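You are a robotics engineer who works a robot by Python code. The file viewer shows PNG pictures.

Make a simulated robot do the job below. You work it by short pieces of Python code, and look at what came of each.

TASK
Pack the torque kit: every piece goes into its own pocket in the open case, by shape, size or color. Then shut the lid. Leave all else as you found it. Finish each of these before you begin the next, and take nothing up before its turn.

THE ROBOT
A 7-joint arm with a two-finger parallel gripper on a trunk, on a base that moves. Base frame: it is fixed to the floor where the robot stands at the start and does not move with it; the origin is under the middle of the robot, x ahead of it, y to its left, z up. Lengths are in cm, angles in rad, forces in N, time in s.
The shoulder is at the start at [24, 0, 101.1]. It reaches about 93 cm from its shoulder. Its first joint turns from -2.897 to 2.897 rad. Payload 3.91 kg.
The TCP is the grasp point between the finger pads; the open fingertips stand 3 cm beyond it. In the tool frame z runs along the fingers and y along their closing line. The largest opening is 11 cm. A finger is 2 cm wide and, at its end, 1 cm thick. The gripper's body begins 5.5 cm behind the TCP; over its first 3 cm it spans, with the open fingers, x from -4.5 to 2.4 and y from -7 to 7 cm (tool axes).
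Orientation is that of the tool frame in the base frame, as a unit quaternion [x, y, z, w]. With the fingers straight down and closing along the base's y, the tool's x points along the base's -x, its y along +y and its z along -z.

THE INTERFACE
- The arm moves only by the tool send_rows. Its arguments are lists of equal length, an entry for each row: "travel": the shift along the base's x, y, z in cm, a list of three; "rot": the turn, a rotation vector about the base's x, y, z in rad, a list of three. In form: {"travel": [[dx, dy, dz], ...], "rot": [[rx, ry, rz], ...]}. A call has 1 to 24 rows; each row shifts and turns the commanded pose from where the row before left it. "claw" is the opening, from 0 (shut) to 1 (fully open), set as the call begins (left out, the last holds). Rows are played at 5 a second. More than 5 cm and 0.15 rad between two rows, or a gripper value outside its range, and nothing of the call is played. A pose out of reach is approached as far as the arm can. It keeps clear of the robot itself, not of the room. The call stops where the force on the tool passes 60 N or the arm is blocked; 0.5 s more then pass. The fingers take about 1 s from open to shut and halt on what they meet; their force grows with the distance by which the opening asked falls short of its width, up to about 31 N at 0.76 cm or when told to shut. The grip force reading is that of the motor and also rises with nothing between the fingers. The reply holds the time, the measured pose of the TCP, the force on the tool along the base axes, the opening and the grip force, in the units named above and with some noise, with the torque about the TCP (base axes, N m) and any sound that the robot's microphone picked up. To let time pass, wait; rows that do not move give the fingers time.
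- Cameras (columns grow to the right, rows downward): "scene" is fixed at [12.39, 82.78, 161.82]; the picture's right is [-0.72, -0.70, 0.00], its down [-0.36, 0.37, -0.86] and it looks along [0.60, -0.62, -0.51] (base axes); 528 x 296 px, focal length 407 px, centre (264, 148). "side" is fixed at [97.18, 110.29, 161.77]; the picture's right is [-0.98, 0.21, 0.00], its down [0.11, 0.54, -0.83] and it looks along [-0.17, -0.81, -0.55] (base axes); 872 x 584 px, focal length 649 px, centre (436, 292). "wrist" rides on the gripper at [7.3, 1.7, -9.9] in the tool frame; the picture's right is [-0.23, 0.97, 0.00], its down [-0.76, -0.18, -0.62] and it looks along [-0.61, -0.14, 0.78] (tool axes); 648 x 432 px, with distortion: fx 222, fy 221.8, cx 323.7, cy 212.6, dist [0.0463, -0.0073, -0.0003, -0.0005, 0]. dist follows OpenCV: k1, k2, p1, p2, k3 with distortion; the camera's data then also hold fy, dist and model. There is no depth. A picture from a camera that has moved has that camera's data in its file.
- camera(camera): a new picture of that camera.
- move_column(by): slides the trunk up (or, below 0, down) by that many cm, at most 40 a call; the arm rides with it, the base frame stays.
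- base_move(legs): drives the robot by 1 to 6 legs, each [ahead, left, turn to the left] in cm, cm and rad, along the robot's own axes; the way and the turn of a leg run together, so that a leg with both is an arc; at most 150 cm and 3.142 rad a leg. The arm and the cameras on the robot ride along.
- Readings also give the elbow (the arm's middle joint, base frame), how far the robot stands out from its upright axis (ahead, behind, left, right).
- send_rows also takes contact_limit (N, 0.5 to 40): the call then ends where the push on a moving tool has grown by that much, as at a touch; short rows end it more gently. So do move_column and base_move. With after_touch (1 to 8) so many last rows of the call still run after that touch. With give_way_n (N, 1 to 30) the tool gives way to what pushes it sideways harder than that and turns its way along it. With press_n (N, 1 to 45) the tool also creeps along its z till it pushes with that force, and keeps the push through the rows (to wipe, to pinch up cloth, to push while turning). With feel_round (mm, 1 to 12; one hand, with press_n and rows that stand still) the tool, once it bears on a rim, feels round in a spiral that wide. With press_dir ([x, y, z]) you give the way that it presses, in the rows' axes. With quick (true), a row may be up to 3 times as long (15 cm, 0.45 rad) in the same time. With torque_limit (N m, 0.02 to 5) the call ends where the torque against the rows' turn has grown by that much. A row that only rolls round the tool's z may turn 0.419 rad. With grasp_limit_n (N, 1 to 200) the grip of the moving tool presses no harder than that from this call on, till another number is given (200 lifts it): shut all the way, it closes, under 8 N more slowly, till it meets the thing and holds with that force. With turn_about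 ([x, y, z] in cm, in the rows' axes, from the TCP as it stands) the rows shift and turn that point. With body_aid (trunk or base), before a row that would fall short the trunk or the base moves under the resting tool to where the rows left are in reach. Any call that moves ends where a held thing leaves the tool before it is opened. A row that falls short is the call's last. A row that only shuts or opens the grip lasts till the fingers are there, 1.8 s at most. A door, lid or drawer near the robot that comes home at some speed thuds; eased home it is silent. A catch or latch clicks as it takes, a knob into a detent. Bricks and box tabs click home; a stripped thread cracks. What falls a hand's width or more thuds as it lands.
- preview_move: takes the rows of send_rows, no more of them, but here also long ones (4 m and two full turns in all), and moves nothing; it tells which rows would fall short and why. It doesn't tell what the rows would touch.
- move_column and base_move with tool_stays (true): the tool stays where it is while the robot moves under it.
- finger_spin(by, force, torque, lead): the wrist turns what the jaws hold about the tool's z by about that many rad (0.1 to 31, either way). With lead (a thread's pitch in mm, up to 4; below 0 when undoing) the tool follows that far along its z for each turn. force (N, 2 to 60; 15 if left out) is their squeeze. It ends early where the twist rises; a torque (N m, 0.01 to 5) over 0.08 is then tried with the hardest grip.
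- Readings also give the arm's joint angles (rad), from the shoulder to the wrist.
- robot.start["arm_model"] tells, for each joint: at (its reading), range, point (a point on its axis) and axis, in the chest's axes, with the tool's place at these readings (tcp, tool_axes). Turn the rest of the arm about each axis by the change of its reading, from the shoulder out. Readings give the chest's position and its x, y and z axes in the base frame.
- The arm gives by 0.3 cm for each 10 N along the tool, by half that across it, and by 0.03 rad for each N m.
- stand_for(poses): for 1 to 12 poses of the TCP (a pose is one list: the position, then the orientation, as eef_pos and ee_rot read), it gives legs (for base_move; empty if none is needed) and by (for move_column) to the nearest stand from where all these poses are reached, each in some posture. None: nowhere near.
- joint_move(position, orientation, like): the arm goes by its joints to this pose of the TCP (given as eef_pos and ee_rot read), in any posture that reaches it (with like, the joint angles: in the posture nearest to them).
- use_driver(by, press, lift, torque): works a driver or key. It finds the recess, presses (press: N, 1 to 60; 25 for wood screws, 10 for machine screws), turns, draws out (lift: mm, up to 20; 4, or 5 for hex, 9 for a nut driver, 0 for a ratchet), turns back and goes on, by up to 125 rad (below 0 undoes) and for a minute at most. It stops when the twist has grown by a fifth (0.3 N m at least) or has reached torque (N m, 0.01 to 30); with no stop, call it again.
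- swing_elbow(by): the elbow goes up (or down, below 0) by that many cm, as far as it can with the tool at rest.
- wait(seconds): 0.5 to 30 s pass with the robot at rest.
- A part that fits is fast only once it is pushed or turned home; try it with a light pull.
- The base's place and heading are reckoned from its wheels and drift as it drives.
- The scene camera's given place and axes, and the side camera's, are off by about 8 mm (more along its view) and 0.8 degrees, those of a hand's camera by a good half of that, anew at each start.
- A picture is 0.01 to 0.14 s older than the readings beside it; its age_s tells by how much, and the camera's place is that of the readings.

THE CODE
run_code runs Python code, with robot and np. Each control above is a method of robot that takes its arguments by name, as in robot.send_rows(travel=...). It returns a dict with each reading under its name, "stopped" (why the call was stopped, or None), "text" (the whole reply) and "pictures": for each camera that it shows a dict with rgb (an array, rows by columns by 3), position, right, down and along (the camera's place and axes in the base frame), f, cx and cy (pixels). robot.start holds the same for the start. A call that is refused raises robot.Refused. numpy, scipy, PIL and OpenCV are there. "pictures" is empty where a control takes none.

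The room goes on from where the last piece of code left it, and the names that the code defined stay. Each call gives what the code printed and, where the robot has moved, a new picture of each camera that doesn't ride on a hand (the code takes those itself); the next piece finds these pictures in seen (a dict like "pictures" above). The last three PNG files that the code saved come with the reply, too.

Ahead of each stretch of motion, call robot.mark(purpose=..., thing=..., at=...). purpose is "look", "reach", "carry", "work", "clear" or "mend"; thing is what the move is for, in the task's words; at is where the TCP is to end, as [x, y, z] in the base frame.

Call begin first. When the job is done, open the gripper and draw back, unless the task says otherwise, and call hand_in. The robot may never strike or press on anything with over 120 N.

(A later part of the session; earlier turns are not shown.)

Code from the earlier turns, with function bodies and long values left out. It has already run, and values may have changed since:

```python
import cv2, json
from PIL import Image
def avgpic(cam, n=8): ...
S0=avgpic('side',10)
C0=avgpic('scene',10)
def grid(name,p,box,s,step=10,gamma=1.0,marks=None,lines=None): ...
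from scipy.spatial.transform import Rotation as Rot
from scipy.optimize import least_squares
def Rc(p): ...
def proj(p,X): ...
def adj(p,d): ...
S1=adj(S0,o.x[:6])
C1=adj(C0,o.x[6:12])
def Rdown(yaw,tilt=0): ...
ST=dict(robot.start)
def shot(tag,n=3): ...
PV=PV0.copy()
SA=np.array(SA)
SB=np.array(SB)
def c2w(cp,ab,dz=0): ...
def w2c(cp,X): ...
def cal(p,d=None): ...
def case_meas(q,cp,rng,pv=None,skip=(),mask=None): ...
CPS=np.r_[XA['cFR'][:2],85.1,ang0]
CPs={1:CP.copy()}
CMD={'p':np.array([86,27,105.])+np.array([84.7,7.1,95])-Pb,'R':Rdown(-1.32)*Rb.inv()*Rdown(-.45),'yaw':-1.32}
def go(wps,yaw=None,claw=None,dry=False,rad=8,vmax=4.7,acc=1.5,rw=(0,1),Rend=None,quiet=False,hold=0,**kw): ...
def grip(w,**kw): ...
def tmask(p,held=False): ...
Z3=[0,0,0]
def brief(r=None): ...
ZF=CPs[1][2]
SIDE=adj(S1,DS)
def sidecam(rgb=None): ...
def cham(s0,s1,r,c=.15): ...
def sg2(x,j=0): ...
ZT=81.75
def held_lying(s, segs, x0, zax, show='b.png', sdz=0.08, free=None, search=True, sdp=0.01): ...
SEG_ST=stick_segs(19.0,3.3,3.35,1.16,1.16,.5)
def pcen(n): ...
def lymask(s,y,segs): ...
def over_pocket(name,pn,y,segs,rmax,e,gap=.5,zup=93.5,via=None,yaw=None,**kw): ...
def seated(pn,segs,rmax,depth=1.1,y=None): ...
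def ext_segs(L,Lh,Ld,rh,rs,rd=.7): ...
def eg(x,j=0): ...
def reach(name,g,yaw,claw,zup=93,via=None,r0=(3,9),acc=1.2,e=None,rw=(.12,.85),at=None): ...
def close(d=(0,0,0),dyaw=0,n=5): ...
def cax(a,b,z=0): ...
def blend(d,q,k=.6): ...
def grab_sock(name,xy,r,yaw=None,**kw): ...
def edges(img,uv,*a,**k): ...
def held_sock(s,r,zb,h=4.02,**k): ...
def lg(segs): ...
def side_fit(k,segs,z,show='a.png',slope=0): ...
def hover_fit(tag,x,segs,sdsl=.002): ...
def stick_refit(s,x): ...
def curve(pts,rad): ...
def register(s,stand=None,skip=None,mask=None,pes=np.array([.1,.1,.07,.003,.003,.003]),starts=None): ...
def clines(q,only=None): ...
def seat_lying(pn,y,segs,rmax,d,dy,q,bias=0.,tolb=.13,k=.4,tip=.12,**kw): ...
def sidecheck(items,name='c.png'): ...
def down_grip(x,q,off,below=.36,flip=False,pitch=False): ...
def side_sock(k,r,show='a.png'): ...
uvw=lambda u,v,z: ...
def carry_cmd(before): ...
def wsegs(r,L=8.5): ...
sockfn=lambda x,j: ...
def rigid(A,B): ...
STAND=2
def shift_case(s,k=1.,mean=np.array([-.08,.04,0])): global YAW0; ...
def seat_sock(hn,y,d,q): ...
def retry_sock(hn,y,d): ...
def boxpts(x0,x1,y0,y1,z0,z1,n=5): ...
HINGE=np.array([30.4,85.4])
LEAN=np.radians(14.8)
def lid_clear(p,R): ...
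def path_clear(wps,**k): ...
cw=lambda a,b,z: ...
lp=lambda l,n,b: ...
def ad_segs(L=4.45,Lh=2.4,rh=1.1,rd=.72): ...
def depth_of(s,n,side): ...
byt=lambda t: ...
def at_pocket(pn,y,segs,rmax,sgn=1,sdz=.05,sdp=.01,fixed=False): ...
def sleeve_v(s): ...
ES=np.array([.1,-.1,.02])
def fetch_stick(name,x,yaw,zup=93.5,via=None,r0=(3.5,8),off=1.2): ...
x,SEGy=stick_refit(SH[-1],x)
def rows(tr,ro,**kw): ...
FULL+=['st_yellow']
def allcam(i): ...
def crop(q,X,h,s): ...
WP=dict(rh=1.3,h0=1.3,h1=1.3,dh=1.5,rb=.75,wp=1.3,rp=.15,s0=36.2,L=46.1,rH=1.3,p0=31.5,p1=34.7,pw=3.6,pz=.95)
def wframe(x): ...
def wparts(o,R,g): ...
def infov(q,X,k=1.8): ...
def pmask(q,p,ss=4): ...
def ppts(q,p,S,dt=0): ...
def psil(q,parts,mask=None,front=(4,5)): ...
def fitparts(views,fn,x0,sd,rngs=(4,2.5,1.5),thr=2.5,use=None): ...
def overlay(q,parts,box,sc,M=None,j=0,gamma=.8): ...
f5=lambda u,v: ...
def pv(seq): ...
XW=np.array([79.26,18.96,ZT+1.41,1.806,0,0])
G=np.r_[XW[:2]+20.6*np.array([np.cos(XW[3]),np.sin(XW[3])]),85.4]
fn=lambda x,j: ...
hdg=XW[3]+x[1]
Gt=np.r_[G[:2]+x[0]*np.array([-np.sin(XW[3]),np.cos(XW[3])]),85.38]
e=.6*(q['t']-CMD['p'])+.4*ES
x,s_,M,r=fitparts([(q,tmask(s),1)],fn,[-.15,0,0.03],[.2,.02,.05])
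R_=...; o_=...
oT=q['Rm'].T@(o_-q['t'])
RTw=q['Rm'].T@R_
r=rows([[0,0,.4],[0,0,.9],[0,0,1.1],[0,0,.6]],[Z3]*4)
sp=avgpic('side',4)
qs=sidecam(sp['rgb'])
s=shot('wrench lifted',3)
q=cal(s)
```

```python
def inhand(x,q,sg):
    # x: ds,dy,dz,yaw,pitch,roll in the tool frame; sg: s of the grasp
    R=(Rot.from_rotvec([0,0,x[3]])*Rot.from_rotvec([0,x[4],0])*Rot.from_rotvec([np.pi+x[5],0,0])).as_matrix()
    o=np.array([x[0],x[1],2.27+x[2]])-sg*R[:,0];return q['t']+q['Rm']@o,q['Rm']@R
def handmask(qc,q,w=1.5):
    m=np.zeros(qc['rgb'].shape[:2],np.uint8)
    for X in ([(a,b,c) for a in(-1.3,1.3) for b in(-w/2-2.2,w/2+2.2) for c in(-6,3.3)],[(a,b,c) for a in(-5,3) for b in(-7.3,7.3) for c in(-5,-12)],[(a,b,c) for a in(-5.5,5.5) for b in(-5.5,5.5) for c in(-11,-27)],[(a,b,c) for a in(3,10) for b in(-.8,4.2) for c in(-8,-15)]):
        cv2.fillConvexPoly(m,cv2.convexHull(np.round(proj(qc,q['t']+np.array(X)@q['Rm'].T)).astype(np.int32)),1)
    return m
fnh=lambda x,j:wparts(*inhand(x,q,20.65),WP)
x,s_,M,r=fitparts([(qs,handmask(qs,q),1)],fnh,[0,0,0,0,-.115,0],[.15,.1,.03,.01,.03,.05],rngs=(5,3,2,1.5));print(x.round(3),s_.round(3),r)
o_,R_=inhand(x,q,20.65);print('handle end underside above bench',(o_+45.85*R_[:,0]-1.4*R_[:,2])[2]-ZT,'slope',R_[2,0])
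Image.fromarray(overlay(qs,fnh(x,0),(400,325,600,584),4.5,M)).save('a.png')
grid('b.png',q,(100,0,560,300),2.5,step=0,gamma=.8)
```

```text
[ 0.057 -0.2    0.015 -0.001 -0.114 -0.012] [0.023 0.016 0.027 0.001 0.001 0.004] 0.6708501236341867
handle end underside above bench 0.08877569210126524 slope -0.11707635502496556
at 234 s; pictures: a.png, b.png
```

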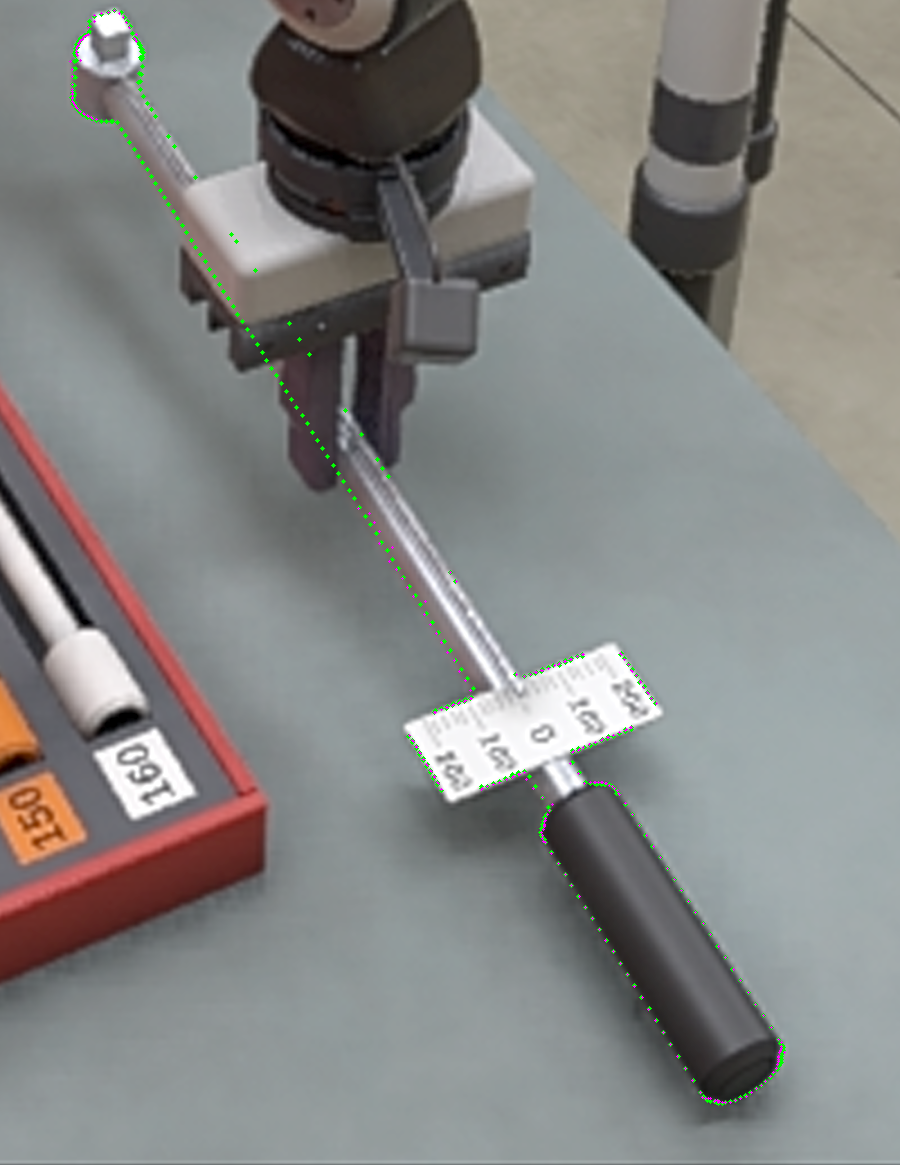

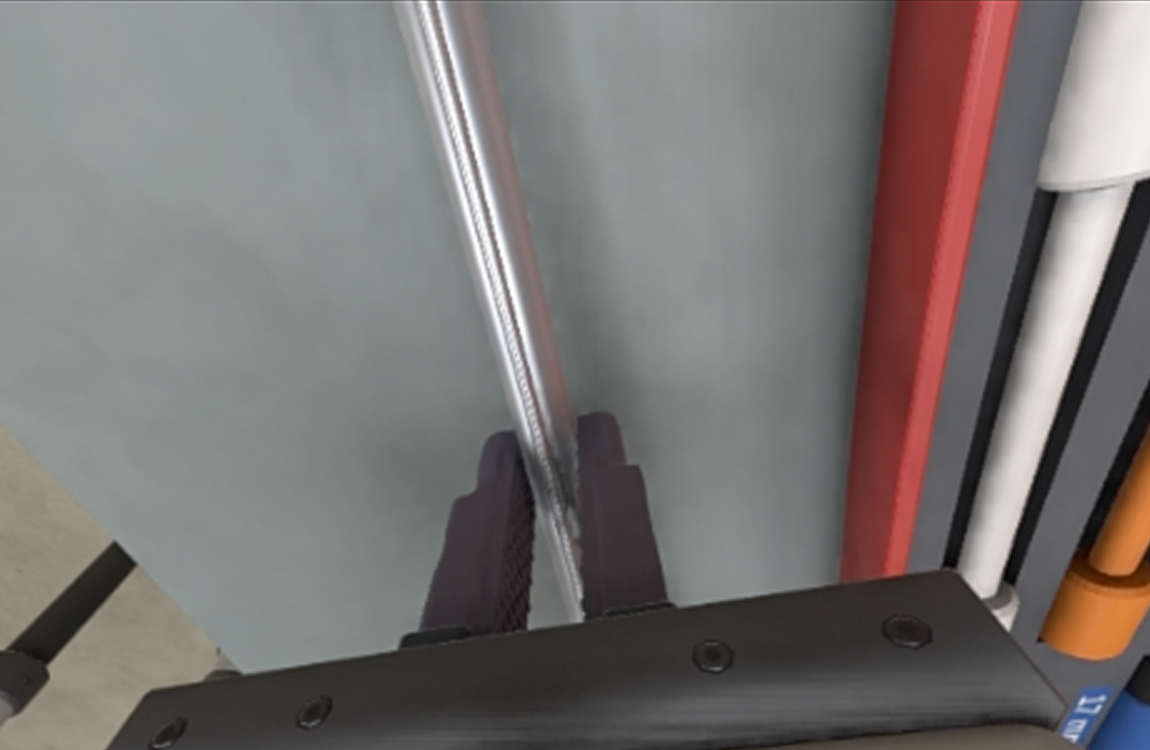

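```python
dv=np.array([np.cos(hdg),np.sin(hdg),0])
robot.mark(purpose='mend',thing='torque wrench',at=[float(v) for v in Gt+4.05*dv])
r=rows([[0,0,-.7],[0,0,-1.0],[0,0,-.7],[0,0,-.4],[0,0,-.2]],[Z3]*5);brief(r)
grip(2.8)
r=rows([list(map(float,k*4.05*dv)) for k in(.2,.32,.32,.16)],[Z3]*4);brief(r)
s=shot('wrench pre2',4);q=cal(s);sp=avgpic('side',4);qs=sidecam(sp['rgb'])
fnw=lambda x,j:wparts(*wframe(np.r_[x[:2],XW[2],x[2],0,0]),WP)
xs,s_,M,r=fitparts([(qs,handmask(qs,q,2.8),1)],fnw,[XW[0],XW[1],XW[3]],[.3,.3,.02]);print('side',xs,s_,r)
xq,s_,M,r=fitparts([(q,tmask(s),1)],fnw,xs+[.15,0,0],[.3,.3,.02],rngs=(6,4,2.5,1.5));print('wrist',xq,s_,r)
print('in tool',q['Rm'].T@(np.r_[xq[:2],XW[2]]-q['t']),q['t'],CMD['p'],(Rot.from_matrix(q['Rm'])*CMD['R'].inv()).as_rotvec())
Image.fromarray(overlay(q,fnw(xq,0),(0,0,648,330),2.2,M)).save('a.png')
```

```text
t 235.0 p [74.54 39.02 85.55] w 1.43 F [0.0, -0.8, -5.0] T [0.19, 0.07, 0.02] elbow [93.07, 7.82, 109.62] q [-0.16  1.81 -1.62  1.88 -1.36  1.44  0.42] cz 101.2 
grip -> w 2.83 gf 0.0 F [0.0, 0.7, -0.1] T [-0.01, 0.01, 0.01] t 235.8 None
t 237.0 p [73.7  42.88 85.64] w 2.83 F [-0.6, -0.8, 0.3] T [0.0, 0.02, -0.02] elbow [91.55, 11.5, 109.08] q [-0.27  1.8  -1.64  1.73 -1.35  1.47  0.38] cz 101.2 
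side [79.20195936 19.0021188   1.80345042] [0.01018177 0.00780875 0.00031241] 0.6728399831872138
wrist [79.36117846 19.06386239  1.80466047] [0.02093996 0.00531348 0.00077346] 0.9363285189132908
in tool [-24.41420717   0.10195453   2.11689953] [73.68024148 42.80784707 85.2802161 ] [73.63114438 42.96422191 85.46      ] [-0.00040209  0.00222071 -0.00882121]
at 237 s; pictures: scene, side, a.png
```

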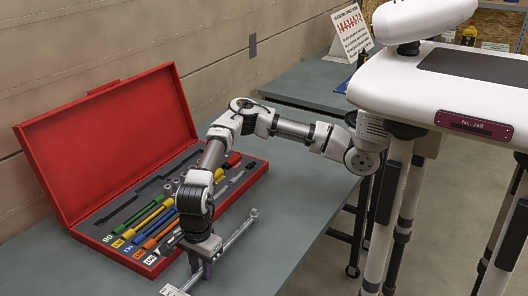

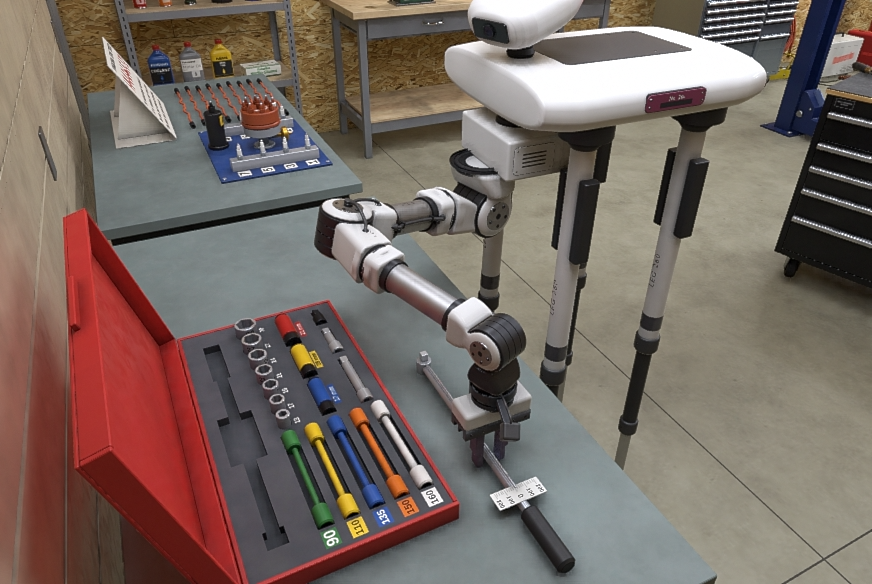

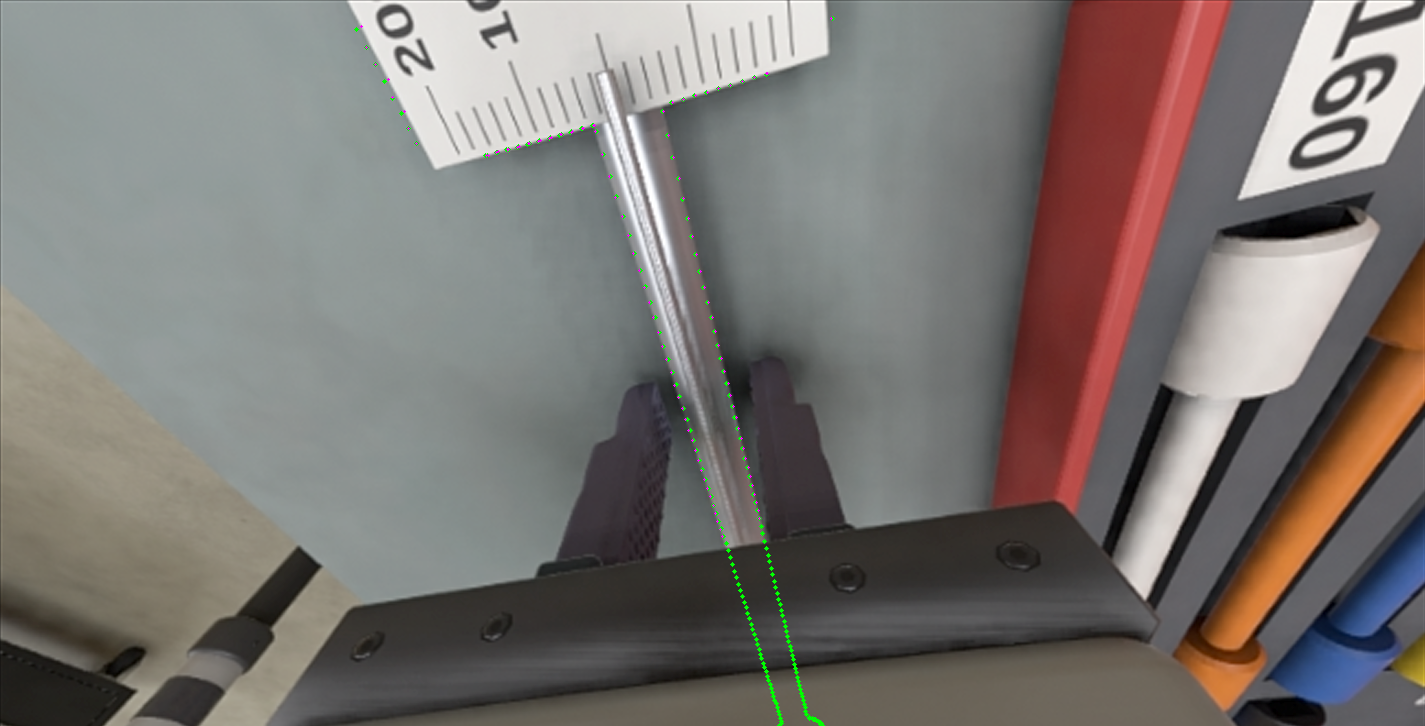

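```python
grip(0)
s=shot('wrench held2',4);SHELD=s;qH=cal(s);sp=avgpic('side',6);qsH=sidecam(sp['rgb'])
robot.mark(purpose='carry',thing='torque wrench',at=[float(v) for v in cw(24.98,26.8,87.25)])
r=rows([[0,0,.4],[0,0,.9],[0,0,1.1],[0,0,.6]],[Z3]*4);brief(r)
sp=avgpic('side',4);qs=sidecam(sp['rgb']);s=shot('wrench lifted2',4);q=cal(s)
SG=24.45
fnh=lambda x,j:wparts(*inhand(x,q,SG),WP)
x,s_,M,r=fitparts([(qs,handmask(qs,q),1)],fnh,[0,-.1,0,0,-.01,0],[.15,.15,.05,.01,.03,.05],rngs=(5,3,2,1.5));print(x.round(3),s_.round(3),r)
o_,R_=inhand(x,q,SG);print('handle end underside above bench',(o_+45.85*R_[:,0]-1.4*R_[:,2])[2]-ZT,'slope',R_[2,0])
Image.fromarray(overlay(qs,fnh(x,0),(400,325,600,584),4.5,M)).save('a.png')
```

```text
grip -> w 1.43 gf 30.7 F [0.6, -0.4, 0.1] T [-0.02, 0.03, 0.03] t 238.0 None
t 239.2 p [73.67 42.76 88.49] w 1.43 F [-0.2, -0.5, -7.4] T [-0.14, -0.04, 0.01] elbow [91.38, 11.32, 110.61] q [-0.27  1.84 -1.6   1.72 -1.31  1.5   0.37] cz 101.19 
[-0.077 -0.219  0.036 -0.     0.003 -0.017] [0.033 0.023 0.043 0.    0.001 0.004] 0.7028925573649663
handle end underside above bench 2.9242886308862523 slope 0.0009665408651633339
at 239 s; pictures: scene, side, a.png
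```

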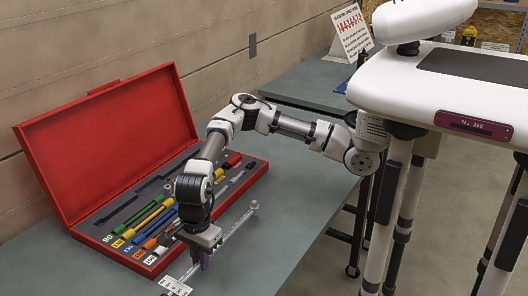

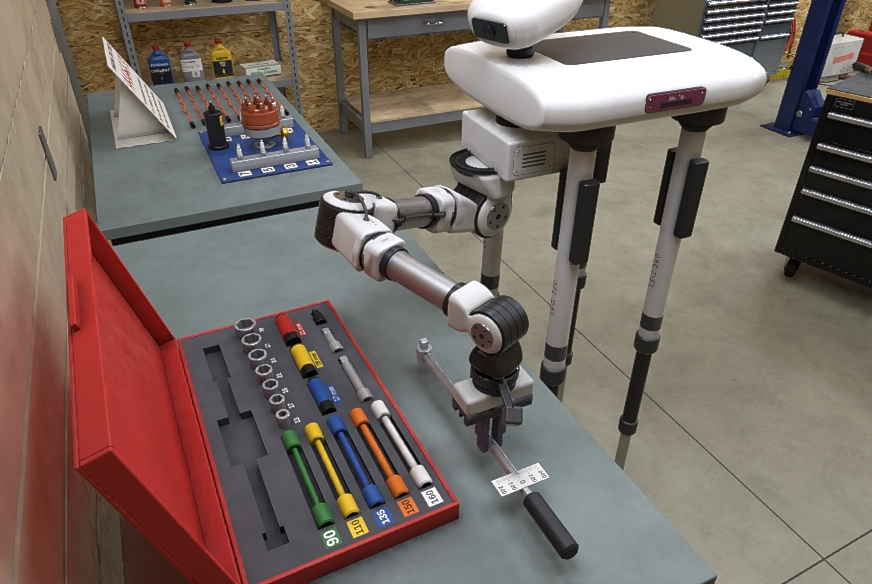

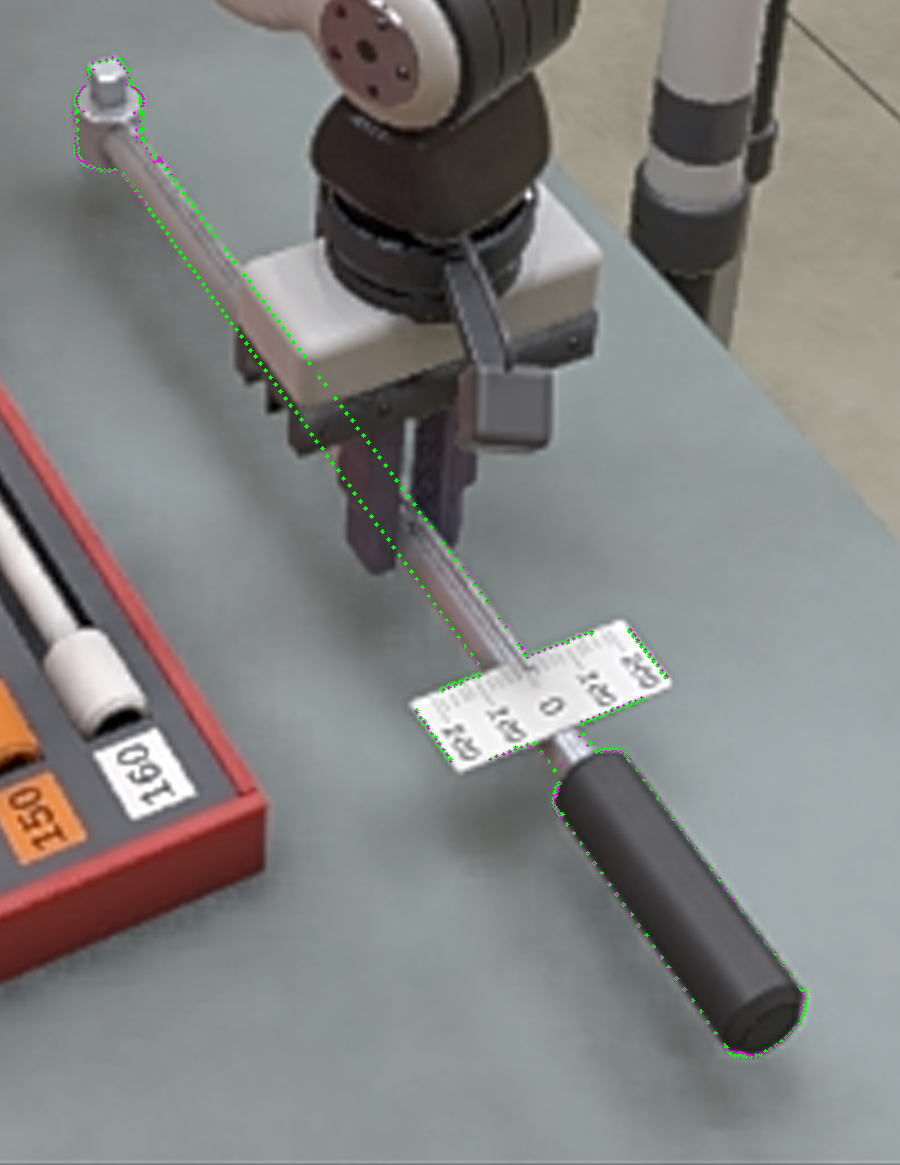

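```python
# in-hand pose from the wrist picture
fnt=lambda x,j:wparts(*inhand(x[:6],q,SG),dict(WP,pw=WP['pw']+x[6],rb=WP['rb']+x[7]))
XH,s_,M,r=fitparts([(q,tmask(s),1)],fnt,[0,0,0,0,0,0,0,0],[.2,.1,.04,.01,.003,.02,.1,.05],rngs=(5,3,2,1.5));print(XH.round(3),s_.round(3),r)
Image.fromarray(overlay(q,fnt(XH,0),(100,0,500,300),3,M)).save('a.png')
def ramp(n,k0,k1,vm=1.):
    k=np.arange(n);v=np.minimum(vm,np.minimum((k+.6)/k0,(n-k-.4)/k1));return np.r_[0,np.cumsum(v)]/v.sum()
N=24;g=ramp(N,2.2,2.6);a0,b0=w2c(CPs[STAND],CMD['p']);yE=CPs[STAND][3]+np.pi/2-2*np.pi
aE,bE=24.98,51.23-SG
u=np.arange(N+1)/N;sm=lambda t:np.clip(t,0,1)**2*(3-2*np.clip(t,0,1))
A_=a0+(aE-a0)*sm(u**1.55);B_=b0+(bE-b0)*sm(u**1.1);Z_=CMD['p'][2]+(94.8-CMD['p'][2])*sm(u/.2)-2.3*sm((u-.8)/.2)
Pp=np.array([cw(a,b,z) for a,b,z in zip(A_,B_,Z_)]);Pp[0]=CMD['p'];Y=CMD['yaw']+(yE-CMD['yaw'])*g
trW=[list(map(float,v)) for v in np.diff(Pp,axis=0)];roW=[[0,0,float(v)] for v in np.diff(Y)]
print(np.abs(np.diff(Y)).max(),np.linalg.norm(np.diff(Pp,axis=0),axis=1).round(1))
WPTS=np.array([(x_,y_,z_) for x_,w_ in((-25.8,1.4),(7.4,4.1),(10.5,4.1),(21.6,1.4),(12,1.4)) for y_ in(-w_,w_) for z_ in(3.7,.9)])
for i in range(0,N+1):
    X=Pp[i]+Rdown(Y[i]).apply(WPTS);ab=w2c(CPs[STAND],X);n=(ab[:,0]-HINGE[0])*np.cos(LEAN)-(X[:,2]-HINGE[1])*np.sin(LEAN)
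    over=(ab[:,0]>-2)&(ab[:,1]<59);sh_=np.linalg.norm(X[:,:2]-[61.7,-7.5],axis=1).min();leg=np.linalg.norm(X[:,:2]-[49.3,6.5],axis=1).min()
    print(i,'a %.1f b %.1f z %.1f'%(A_[i],B_[i],Z_[i]),'lid %.1f'%-n.max(),'hand-lid %.1f'%lid_clear(Pp[i],Rdown(Y[i])),'low over case',X[over,2].min().round(1) if over.any() else None,'shoulder %.0f leg %.0f'%(sh_,leg))
print(robot.preview_move(travel=trW,rot=roW)['text'])
```

```text
[ 0.04  -0.017  0.001 -0.002 -0.001  0.003 -0.048  0.035] [0.004 0.008 0.04  0.001 0.003 0.015 0.021 0.005] 0.27322261838688866
0.14330593199897912 [0.7 1.7 2.  1.6 0.9 1.  1.3 1.5 1.7 2.  2.2 2.4 2.6 2.8 2.9 3.  3.  2.9 2.8 2.6 2.3 1.9 1.3 0.5]
0 a -9.1 b 50.0 z 88.5 lid 33.9 hand-lid 33.6 low over case None shoulder 30 leg 31
1 a -9.1 b 49.9 z 89.2 lid 33.7 hand-lid 33.7 low over case None shoulder 29 leg 30
2 a -9.0 b 49.7 z 90.8 lid 33.1 hand-lid 33.9 low over case None shoulder 28 leg 28
3 a -8.9 b 49.3 z 92.8 lid 31.6 hand-lid 34.1 low over case 89.1 shoulder 26 leg 24
4 a -8.7 b 48.8 z 94.3 lid 29.0 hand-lid 34.3 low over case 90.6 shoulder 25 leg 21
5 a -8.3 b 48.0 z 94.8 lid 26.3 hand-lid 33.3 low over case 91.1 shoulder 25 leg 19
6 a -7.8 b 47.2 z 94.8 lid 23.5 hand-lid 31.9 low over case 91.1 shoulder 25 leg 18
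7 a -7.1 b 46.1 z 94.8 lid 20.8 hand-lid 30.5 low over case 91.1 shoulder 25 leg 17
8 a -6.1 b 45.0 z 94.8 lid 18.3 hand-lid 29.2 low over case 91.1 shoulder 27 leg 17
9 a -4.9 b 43.8 z 94.8 lid 15.9 hand-lid 27.8 low over case 91.1 shoulder 29 leg 18
10 a -3.5 b 42.4 z 94.8 lid 13.7 hand-lid 26.4 low over case 91.1 shoulder 31 leg 19
11 a -1.8 b 41.0 z 94.8 lid 11.7 hand-lid 25.1 low over case 91.1 shoulder 33 leg 21
12 a 0.1 b 39.5 z 94.8 lid 9.8 hand-lid 23.6 low over case 91.1 shoulder 35 leg 24
13 a 2.3 b 38.1 z 94.8 lid 7.8 hand-lid 21.7 low over case 91.1 shoulder 38 leg 27
14 a 4.6 b 36.6 z 94.8 lid 6.1 hand-lid 19.9 low over case 91.1 shoulder 41 leg 31
15 a 7.1 b 35.1 z 94.8 lid 4.6 hand-lid 18.1 low over case 91.1 shoulder 44 leg 35
16 a 9.7 b 33.6 z 94.8 lid 3.4 hand-lid 16.3 low over case 91.1 shoulder 47 leg 39
17 a 12.3 b 32.3 z 94.8 lid 2.5 hand-lid 14.7 low over case 91.1 shoulder 51 leg 44
18 a 14.9 b 31.0 z 94.8 lid 2.0 hand-lid 12.0 low over case 91.1 shoulder 53 leg 49
19 a 17.5 b 29.8 z 94.8 lid 1.9 hand-lid 9.3 low over case 91.1 shoulder 54 leg 54
20 a 19.8 b 28.8 z 94.6 lid 2.1 hand-lid 6.8 low over case 90.9 shoulder 55 leg 59
21 a 21.9 b 28.0 z 94.1 lid 2.8 hand-lid 4.7 low over case 90.4 shoulder 55 leg 62
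22 a 23.5 b 27.3 z 93.4 lid 2.6 hand-lid 3.1 low over case 89.7 shoulder 55 leg 62
23 a 24.6 b 26.9 z 92.8 lid 2.3 hand-lid 2.1 low over case 89.1 shoulder 55 leg 62
24 a 25.0 b 26.8 z 92.5 lid 2.1 hand-lid 1.7 low over case 88.8 shoulder 55 leg 63
every row is in reach
at 239 s; pictures: scene, side, a.png
```

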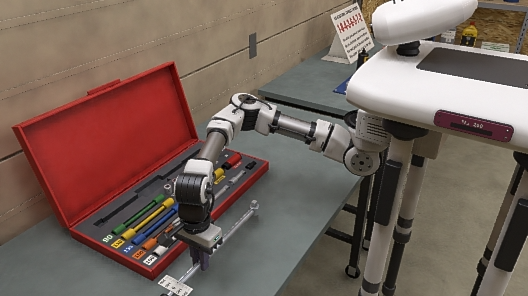

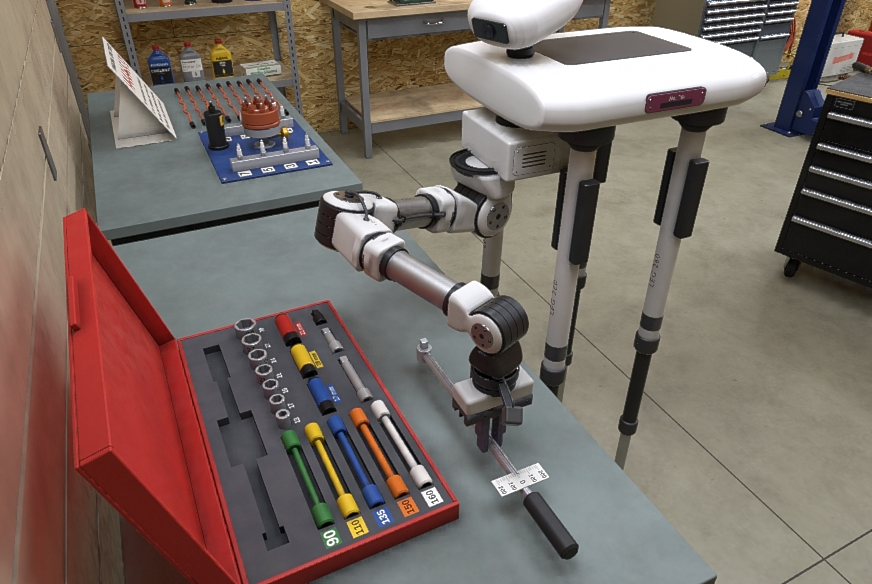

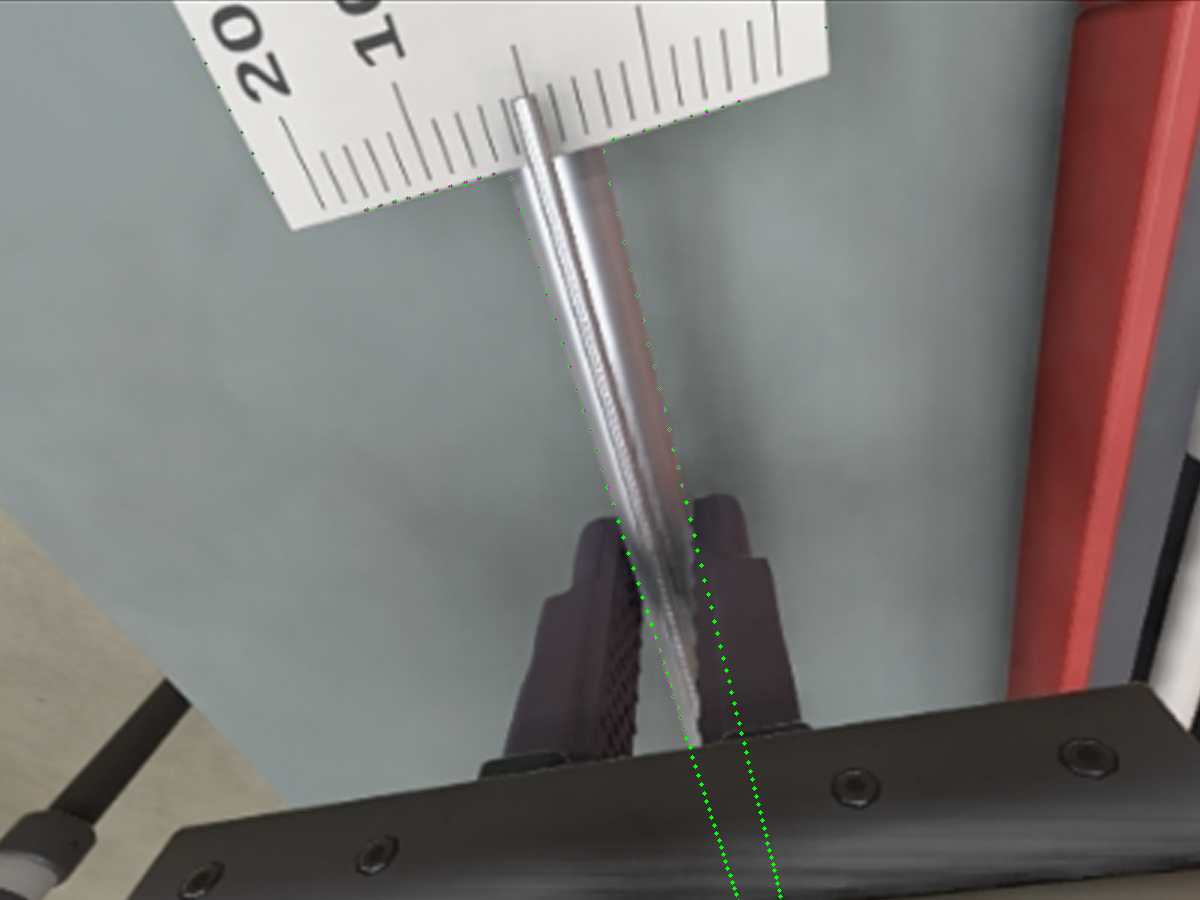

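```python
aE=23.6;A_=a0+(aE-a0)*sm(u**1.95)
Pp=np.array([cw(a,b,z) for a,b,z in zip(A_,B_,Z_)]);Pp[0]=CMD['p']
trW=[list(map(float,v)) for v in np.diff(Pp,axis=0)]
cl=[]
for i in range(N+1):
    X=Pp[i]+Rdown(Y[i]).apply(WPTS);ab=w2c(CPs[STAND],X);n=(ab[:,0]-HINGE[0])*np.cos(LEAN)-(X[:,2]-HINGE[1])*np.sin(LEAN);cl.append((-n.max(),np.linalg.norm(X[:,:2]-[49.3,6.5],axis=1).min()))
print(np.min(cl,0),np.linalg.norm(trW,axis=1).max());t=robot.preview_move(travel=trW,rot=roW)['text'];print(t)
assert 'every row' in t and np.min(cl,0)[0]>3
r=rows(trW,roW);brief(r)
s=shot('wrench over',4);q=cal(s);grid('a.png',q,(0,0,648,330),2.2,step=0,gamma=.8,lines=clines(q))
```

```text
[ 3.47893873 15.85492777] 3.195954271977423
every row is in reach
t 244.6 p [111.01  28.65  92.47] w 1.43 F [-0.9, -0.6, -7.7] T [0.13, 0.02, -0.02] elbow [96.19, -4.53, 111.63] q [ 0.21  1.88 -1.67  1.26 -1.24  1.57  2.56] cz 101.39
at 245 s; pictures: scene, side, a.png
```

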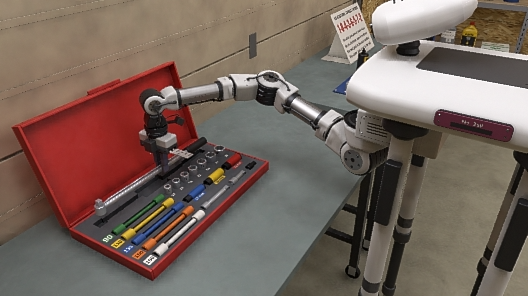

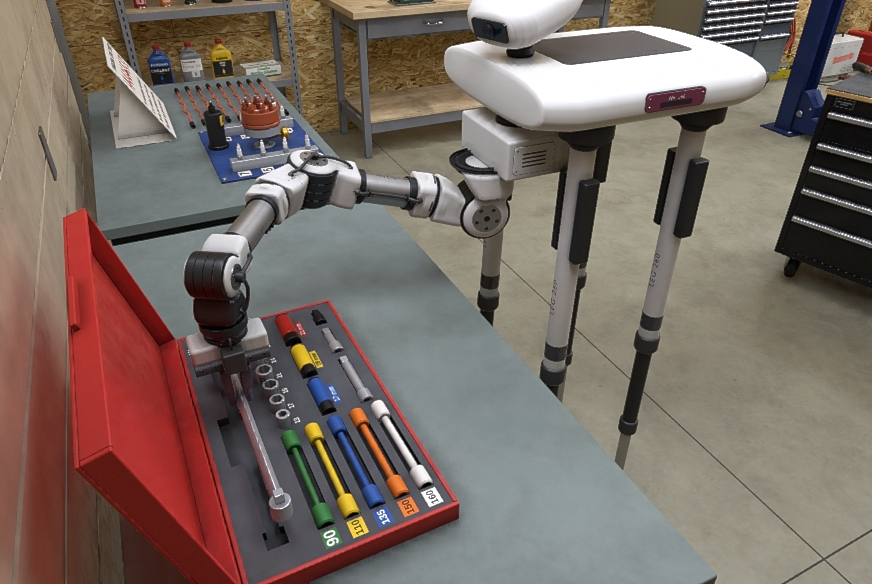

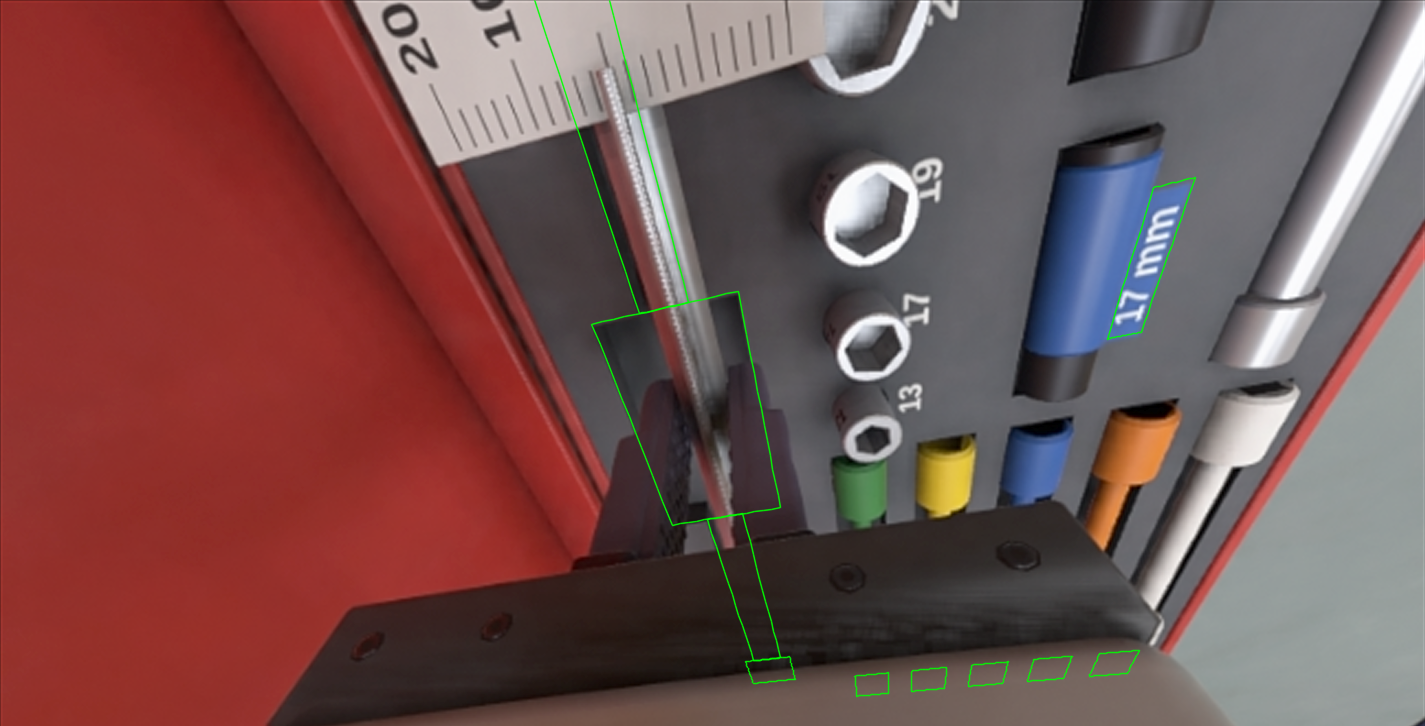

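```python
def calfix(q0,cp,pes,skip=(),rngs=(3,2,1.5,1.2)):
    ab=np.c_[SA@PV,SB@PV];x=np.zeros(6)
    for rng in rngs:
        I,m,nr,wt=case_meas(adj(q0,x),cp,rng,skip=skip)
        def res(x):
            e=((proj(adj(q0,x),c2w(cp,ab[I]))-m)*nr).sum(1)*wt/(.2*rng);return np.r_[np.sign(e)*np.sqrt(2*np.log1p(e*e/2)),x/pes]
        x=least_squares(res,x,x_scale=pes,max_nfev=15).x
    e=((proj(adj(q0,x),c2w(cp,ab[I]))-m)*nr).sum(1);print('cal',x.round(3),len(I),np.sqrt(np.mean(e*e)));return adj(q0,x)
q0=dict(C1);q0['rgb']=C0['rgb'];SCN=calfix(q0,CPs[1],np.array([.5,.5,.5,.006,.006,.006]))
def scenecam(rgb=None):
    cp=CPs[STAND];c0=CPs[1];q=dict(SCN);Rz=Rot.from_rotvec([0,0,cp[3]-c0[3]]).as_matrix()
    q['position']=Rz@(SCN['position']-c0[:3])+cp[:3];q['right'],q['down'],q['along']=Rc(SCN)@Rz.T
    if rgb is not None:q['rgb']=rgb
    return q
WP.update(pw=4.0,rb=.74);XH0=np.array([.04,-.017,0,-.002,0,0])
def wr_measure(tag,show=True,held=True):
    s=shot(tag,4);q=cal(s);cp=CPs[STAND]
    fnt=lambda x,j:wparts(*inhand(x[:6],q,SG),WP)
    xh,s_,M,r=fitparts([(q,tmask(s),1)],fnt,XH0,[.1,.05,.04,.005,.01,.02],rngs=(3,2,1.5),use=(2,5));print('in hand',xh.round(3),'rms %.2f'%r)
    mk=tmask(s)
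    for p in fnt(xh,0):mk|=cv2.dilate(pmask(q,p,1),np.ones((9,9),np.uint8))
    pl_=fnt(xh,0)[5][1].copy();o_,R_=inhand(xh,q,SG);X=np.array([o_+a*R_[:,0]+b*R_[:,1]+.9*R_[:,2] for a in(31.6,33.5) for b in(-4.2,4.2)]);cv2.fillConvexPoly(mk,cv2.convexHull(np.round(proj(q,X)).astype(np.int32)),1)
    q=register(s,mask=mk)
    o_,R_=inhand(xh,q,SG)
    def rep(name,o,R):
        h=w2c(cp,o);e=w2c(cp,o+41.15*R[:,0]);print(name,'head a %.2f b %.2f under %.2f | handle mid a %.2f b %.2f under %.2f'%(h[0]-24.98,h[1]-51.23,o[2]-1.42-ZF,e[0]-24.98,e[1]-10.075,(o+45*R[:,0])[2]-1.4-ZF))
    rep('wrist',o_,R_)
    qs=sidecam(avgpic('side',6)['rgb']);qc=scenecam(avgpic('scene',8)['rgb'])
    f2=lambda x,j:wparts(*inhand(x,q,SG),WP)
    x2,s2,M2,r2=fitparts([(qs,handmask(qs,q),1),(qc,handmask(qc,q),.8)],f2,xh,[.15,.15,.08,.01,.015,.02],rngs=(3,2,1.5),use=(0,1,2,4,5));print('fixed',x2.round(3),s2.round(3),'rms %.2f'%r2)
    o2,R2=inhand(x2,q,SG);rep('fixed',o2,R2)
    if show:
        u=proj(qs,o2).astype(int);a=overlay(qs,f2(x2,0),(u[0]-35,u[1]-40,u[0]+35,u[1]+30),10,M2,0)
        u=proj(qc,o2).astype(int);b=overlay(qc,f2(x2,1),(u[0]-20,u[1]-20,u[0]+15,u[1]+15),10,M2,1);u=proj(qc,o2+38*R2[:,0]).astype(int);c=overlay(qc,f2(x2,1),(u[0]-15,u[1]-20,u[0]+20,u[1]+15),10,M2,1)
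        Image.fromarray(np.hstack([a,np.vstack([b,c])])).save('b.png');grid('a.png',q,(100,0,560,270),3,step=0,gamma=.7,lines=clines(q))
    return q,xh,(o_,R_),(o2,R2),qs,qc
q,xh,Ww,Wf,qs,qc=wr_measure('wrench over')
```

```text
cal [ 0.114 -1.667 -1.768  0.011 -0.009  0.009] 829 0.3845715625138675
in hand [ 0.065  0.003 -0.059 -0.     0.004  0.042] rms 0.64
reg n 28 nb 6 rms px 0.54 pe [ 0.01  -0.085  0.009 -0.    -0.     0.002] tool [111.01  28.55  92.47] err [-0.04 -0.05 -0.03] [0.0005 0.0005 0.0018]
wrist head a -1.48 b -0.10 under 3.60 | handle mid a -1.40 b -0.10 under 3.78
fixed [ 0.219 -0.046  0.189 -0.004 -0.021  0.019] [0.02  0.011 0.018 0.001 0.001 0.006] rms 0.97
fixed head a -1.52 b -0.26 under 3.98 | handle mid a -1.30 b -0.25 under 3.01
at 245 s; pictures: b.png, a.png
```

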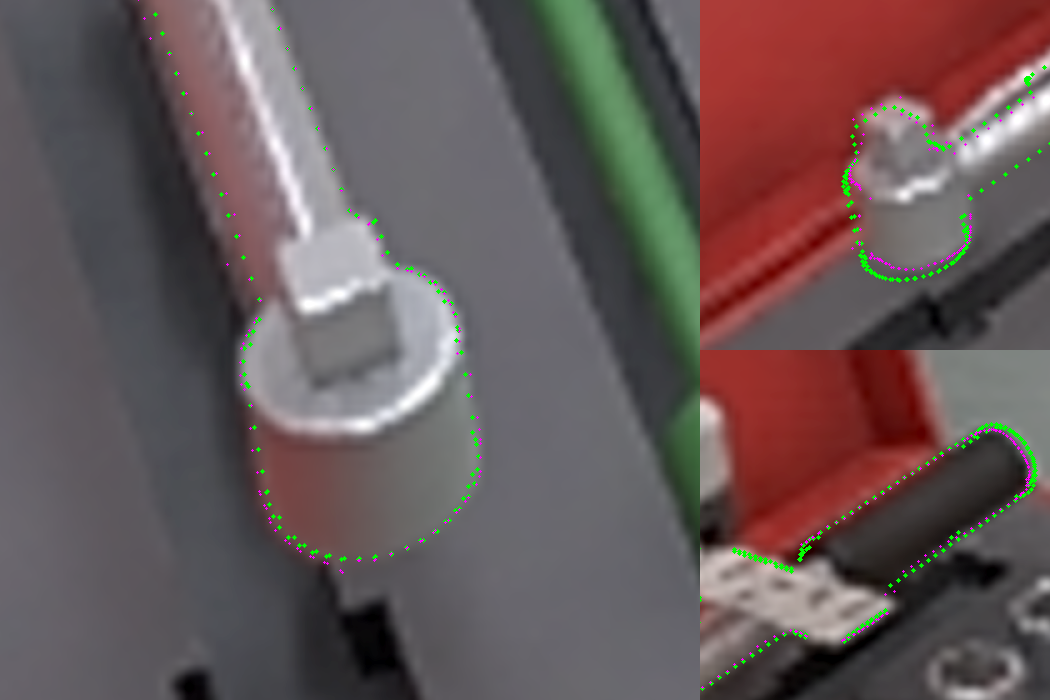

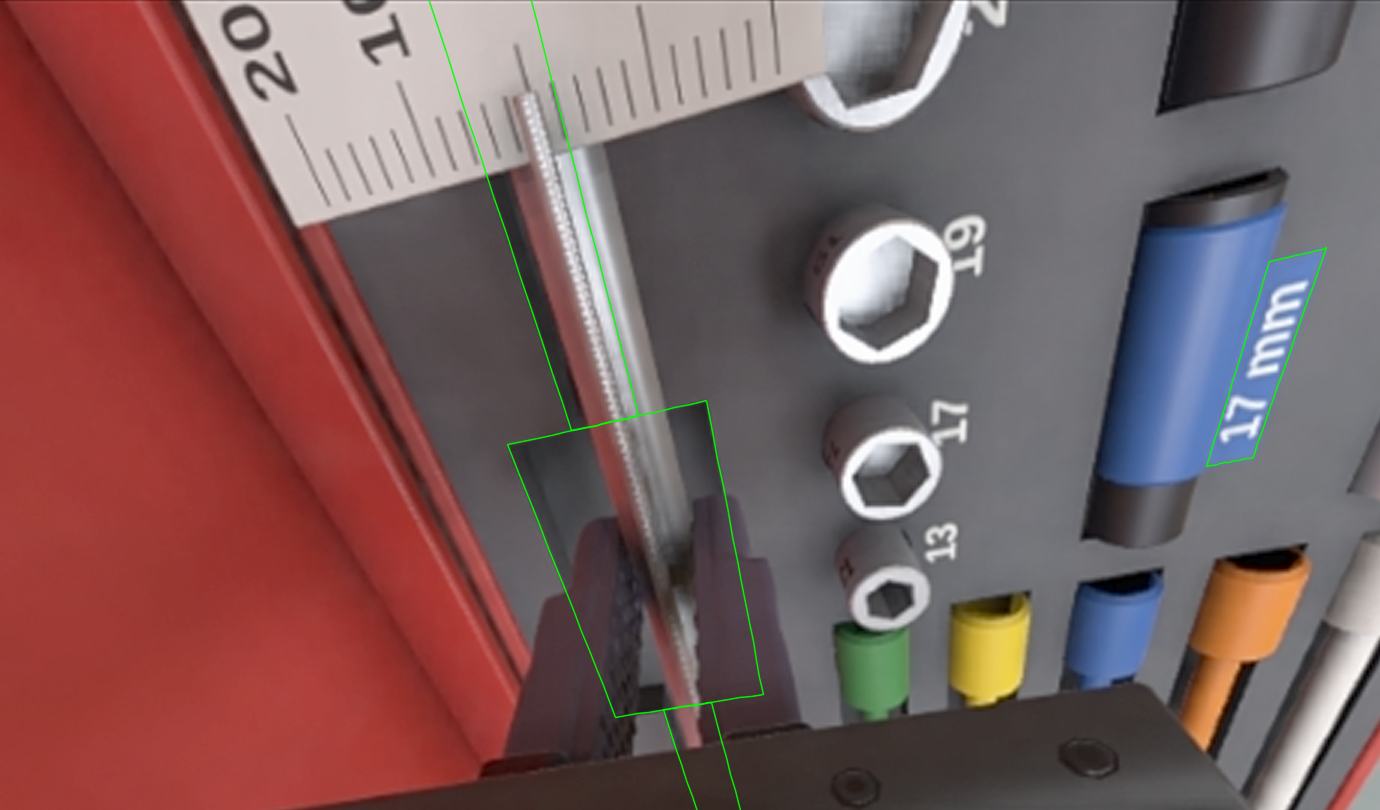

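```python
print(C0['position'],C1['position'],SCN['position'],S0['position'],S1['position'],SIDE['position'],CPS)
FULLb=list(FULL);FULL.clear()
L=clines(scenecam(C0['rgb']));grid('a.png',C0['rgb'],(60,130,280,285),6,step=0,gamma=.7,lines=L)
FULL+=FULLb
L=clines(qc);grid('b.png',qc,(60,130,280,285),6,step=0,gamma=.7,lines=L)
f2=lambda x,j:wparts(*inhand(x,q,SG),WP)
x2,s2,M2,r2=fitparts([(qs,handmask(qs,q),1)],f2,xh,[.07,.1,.06,.01,.015,.02],rngs=(3,2,1.5),use=(0,1,2,4,5));print('side only',x2.round(3),s2.round(3),'rms %.2f'%r2)
```

```text
[ 12.39  82.78 161.82] [ 12.4151077   82.70559314 161.6303267 ] [ 12.52948308  81.0389864  159.8626596 ] [ 97.18 110.29 161.77] [ 97.15489172 110.36440473 161.95967415] [ 97.70033256 108.53375046 161.48146247] [95.62140801 -5.13224753 85.1         0.2510045 ]
side only [ 0.019 -0.039 -0.067 -0.002 -0.019  0.012] [0.063 0.013 0.059 0.001 0.004 0.007] rms 0.73
at 245 s; pictures: a.png, b.png
```

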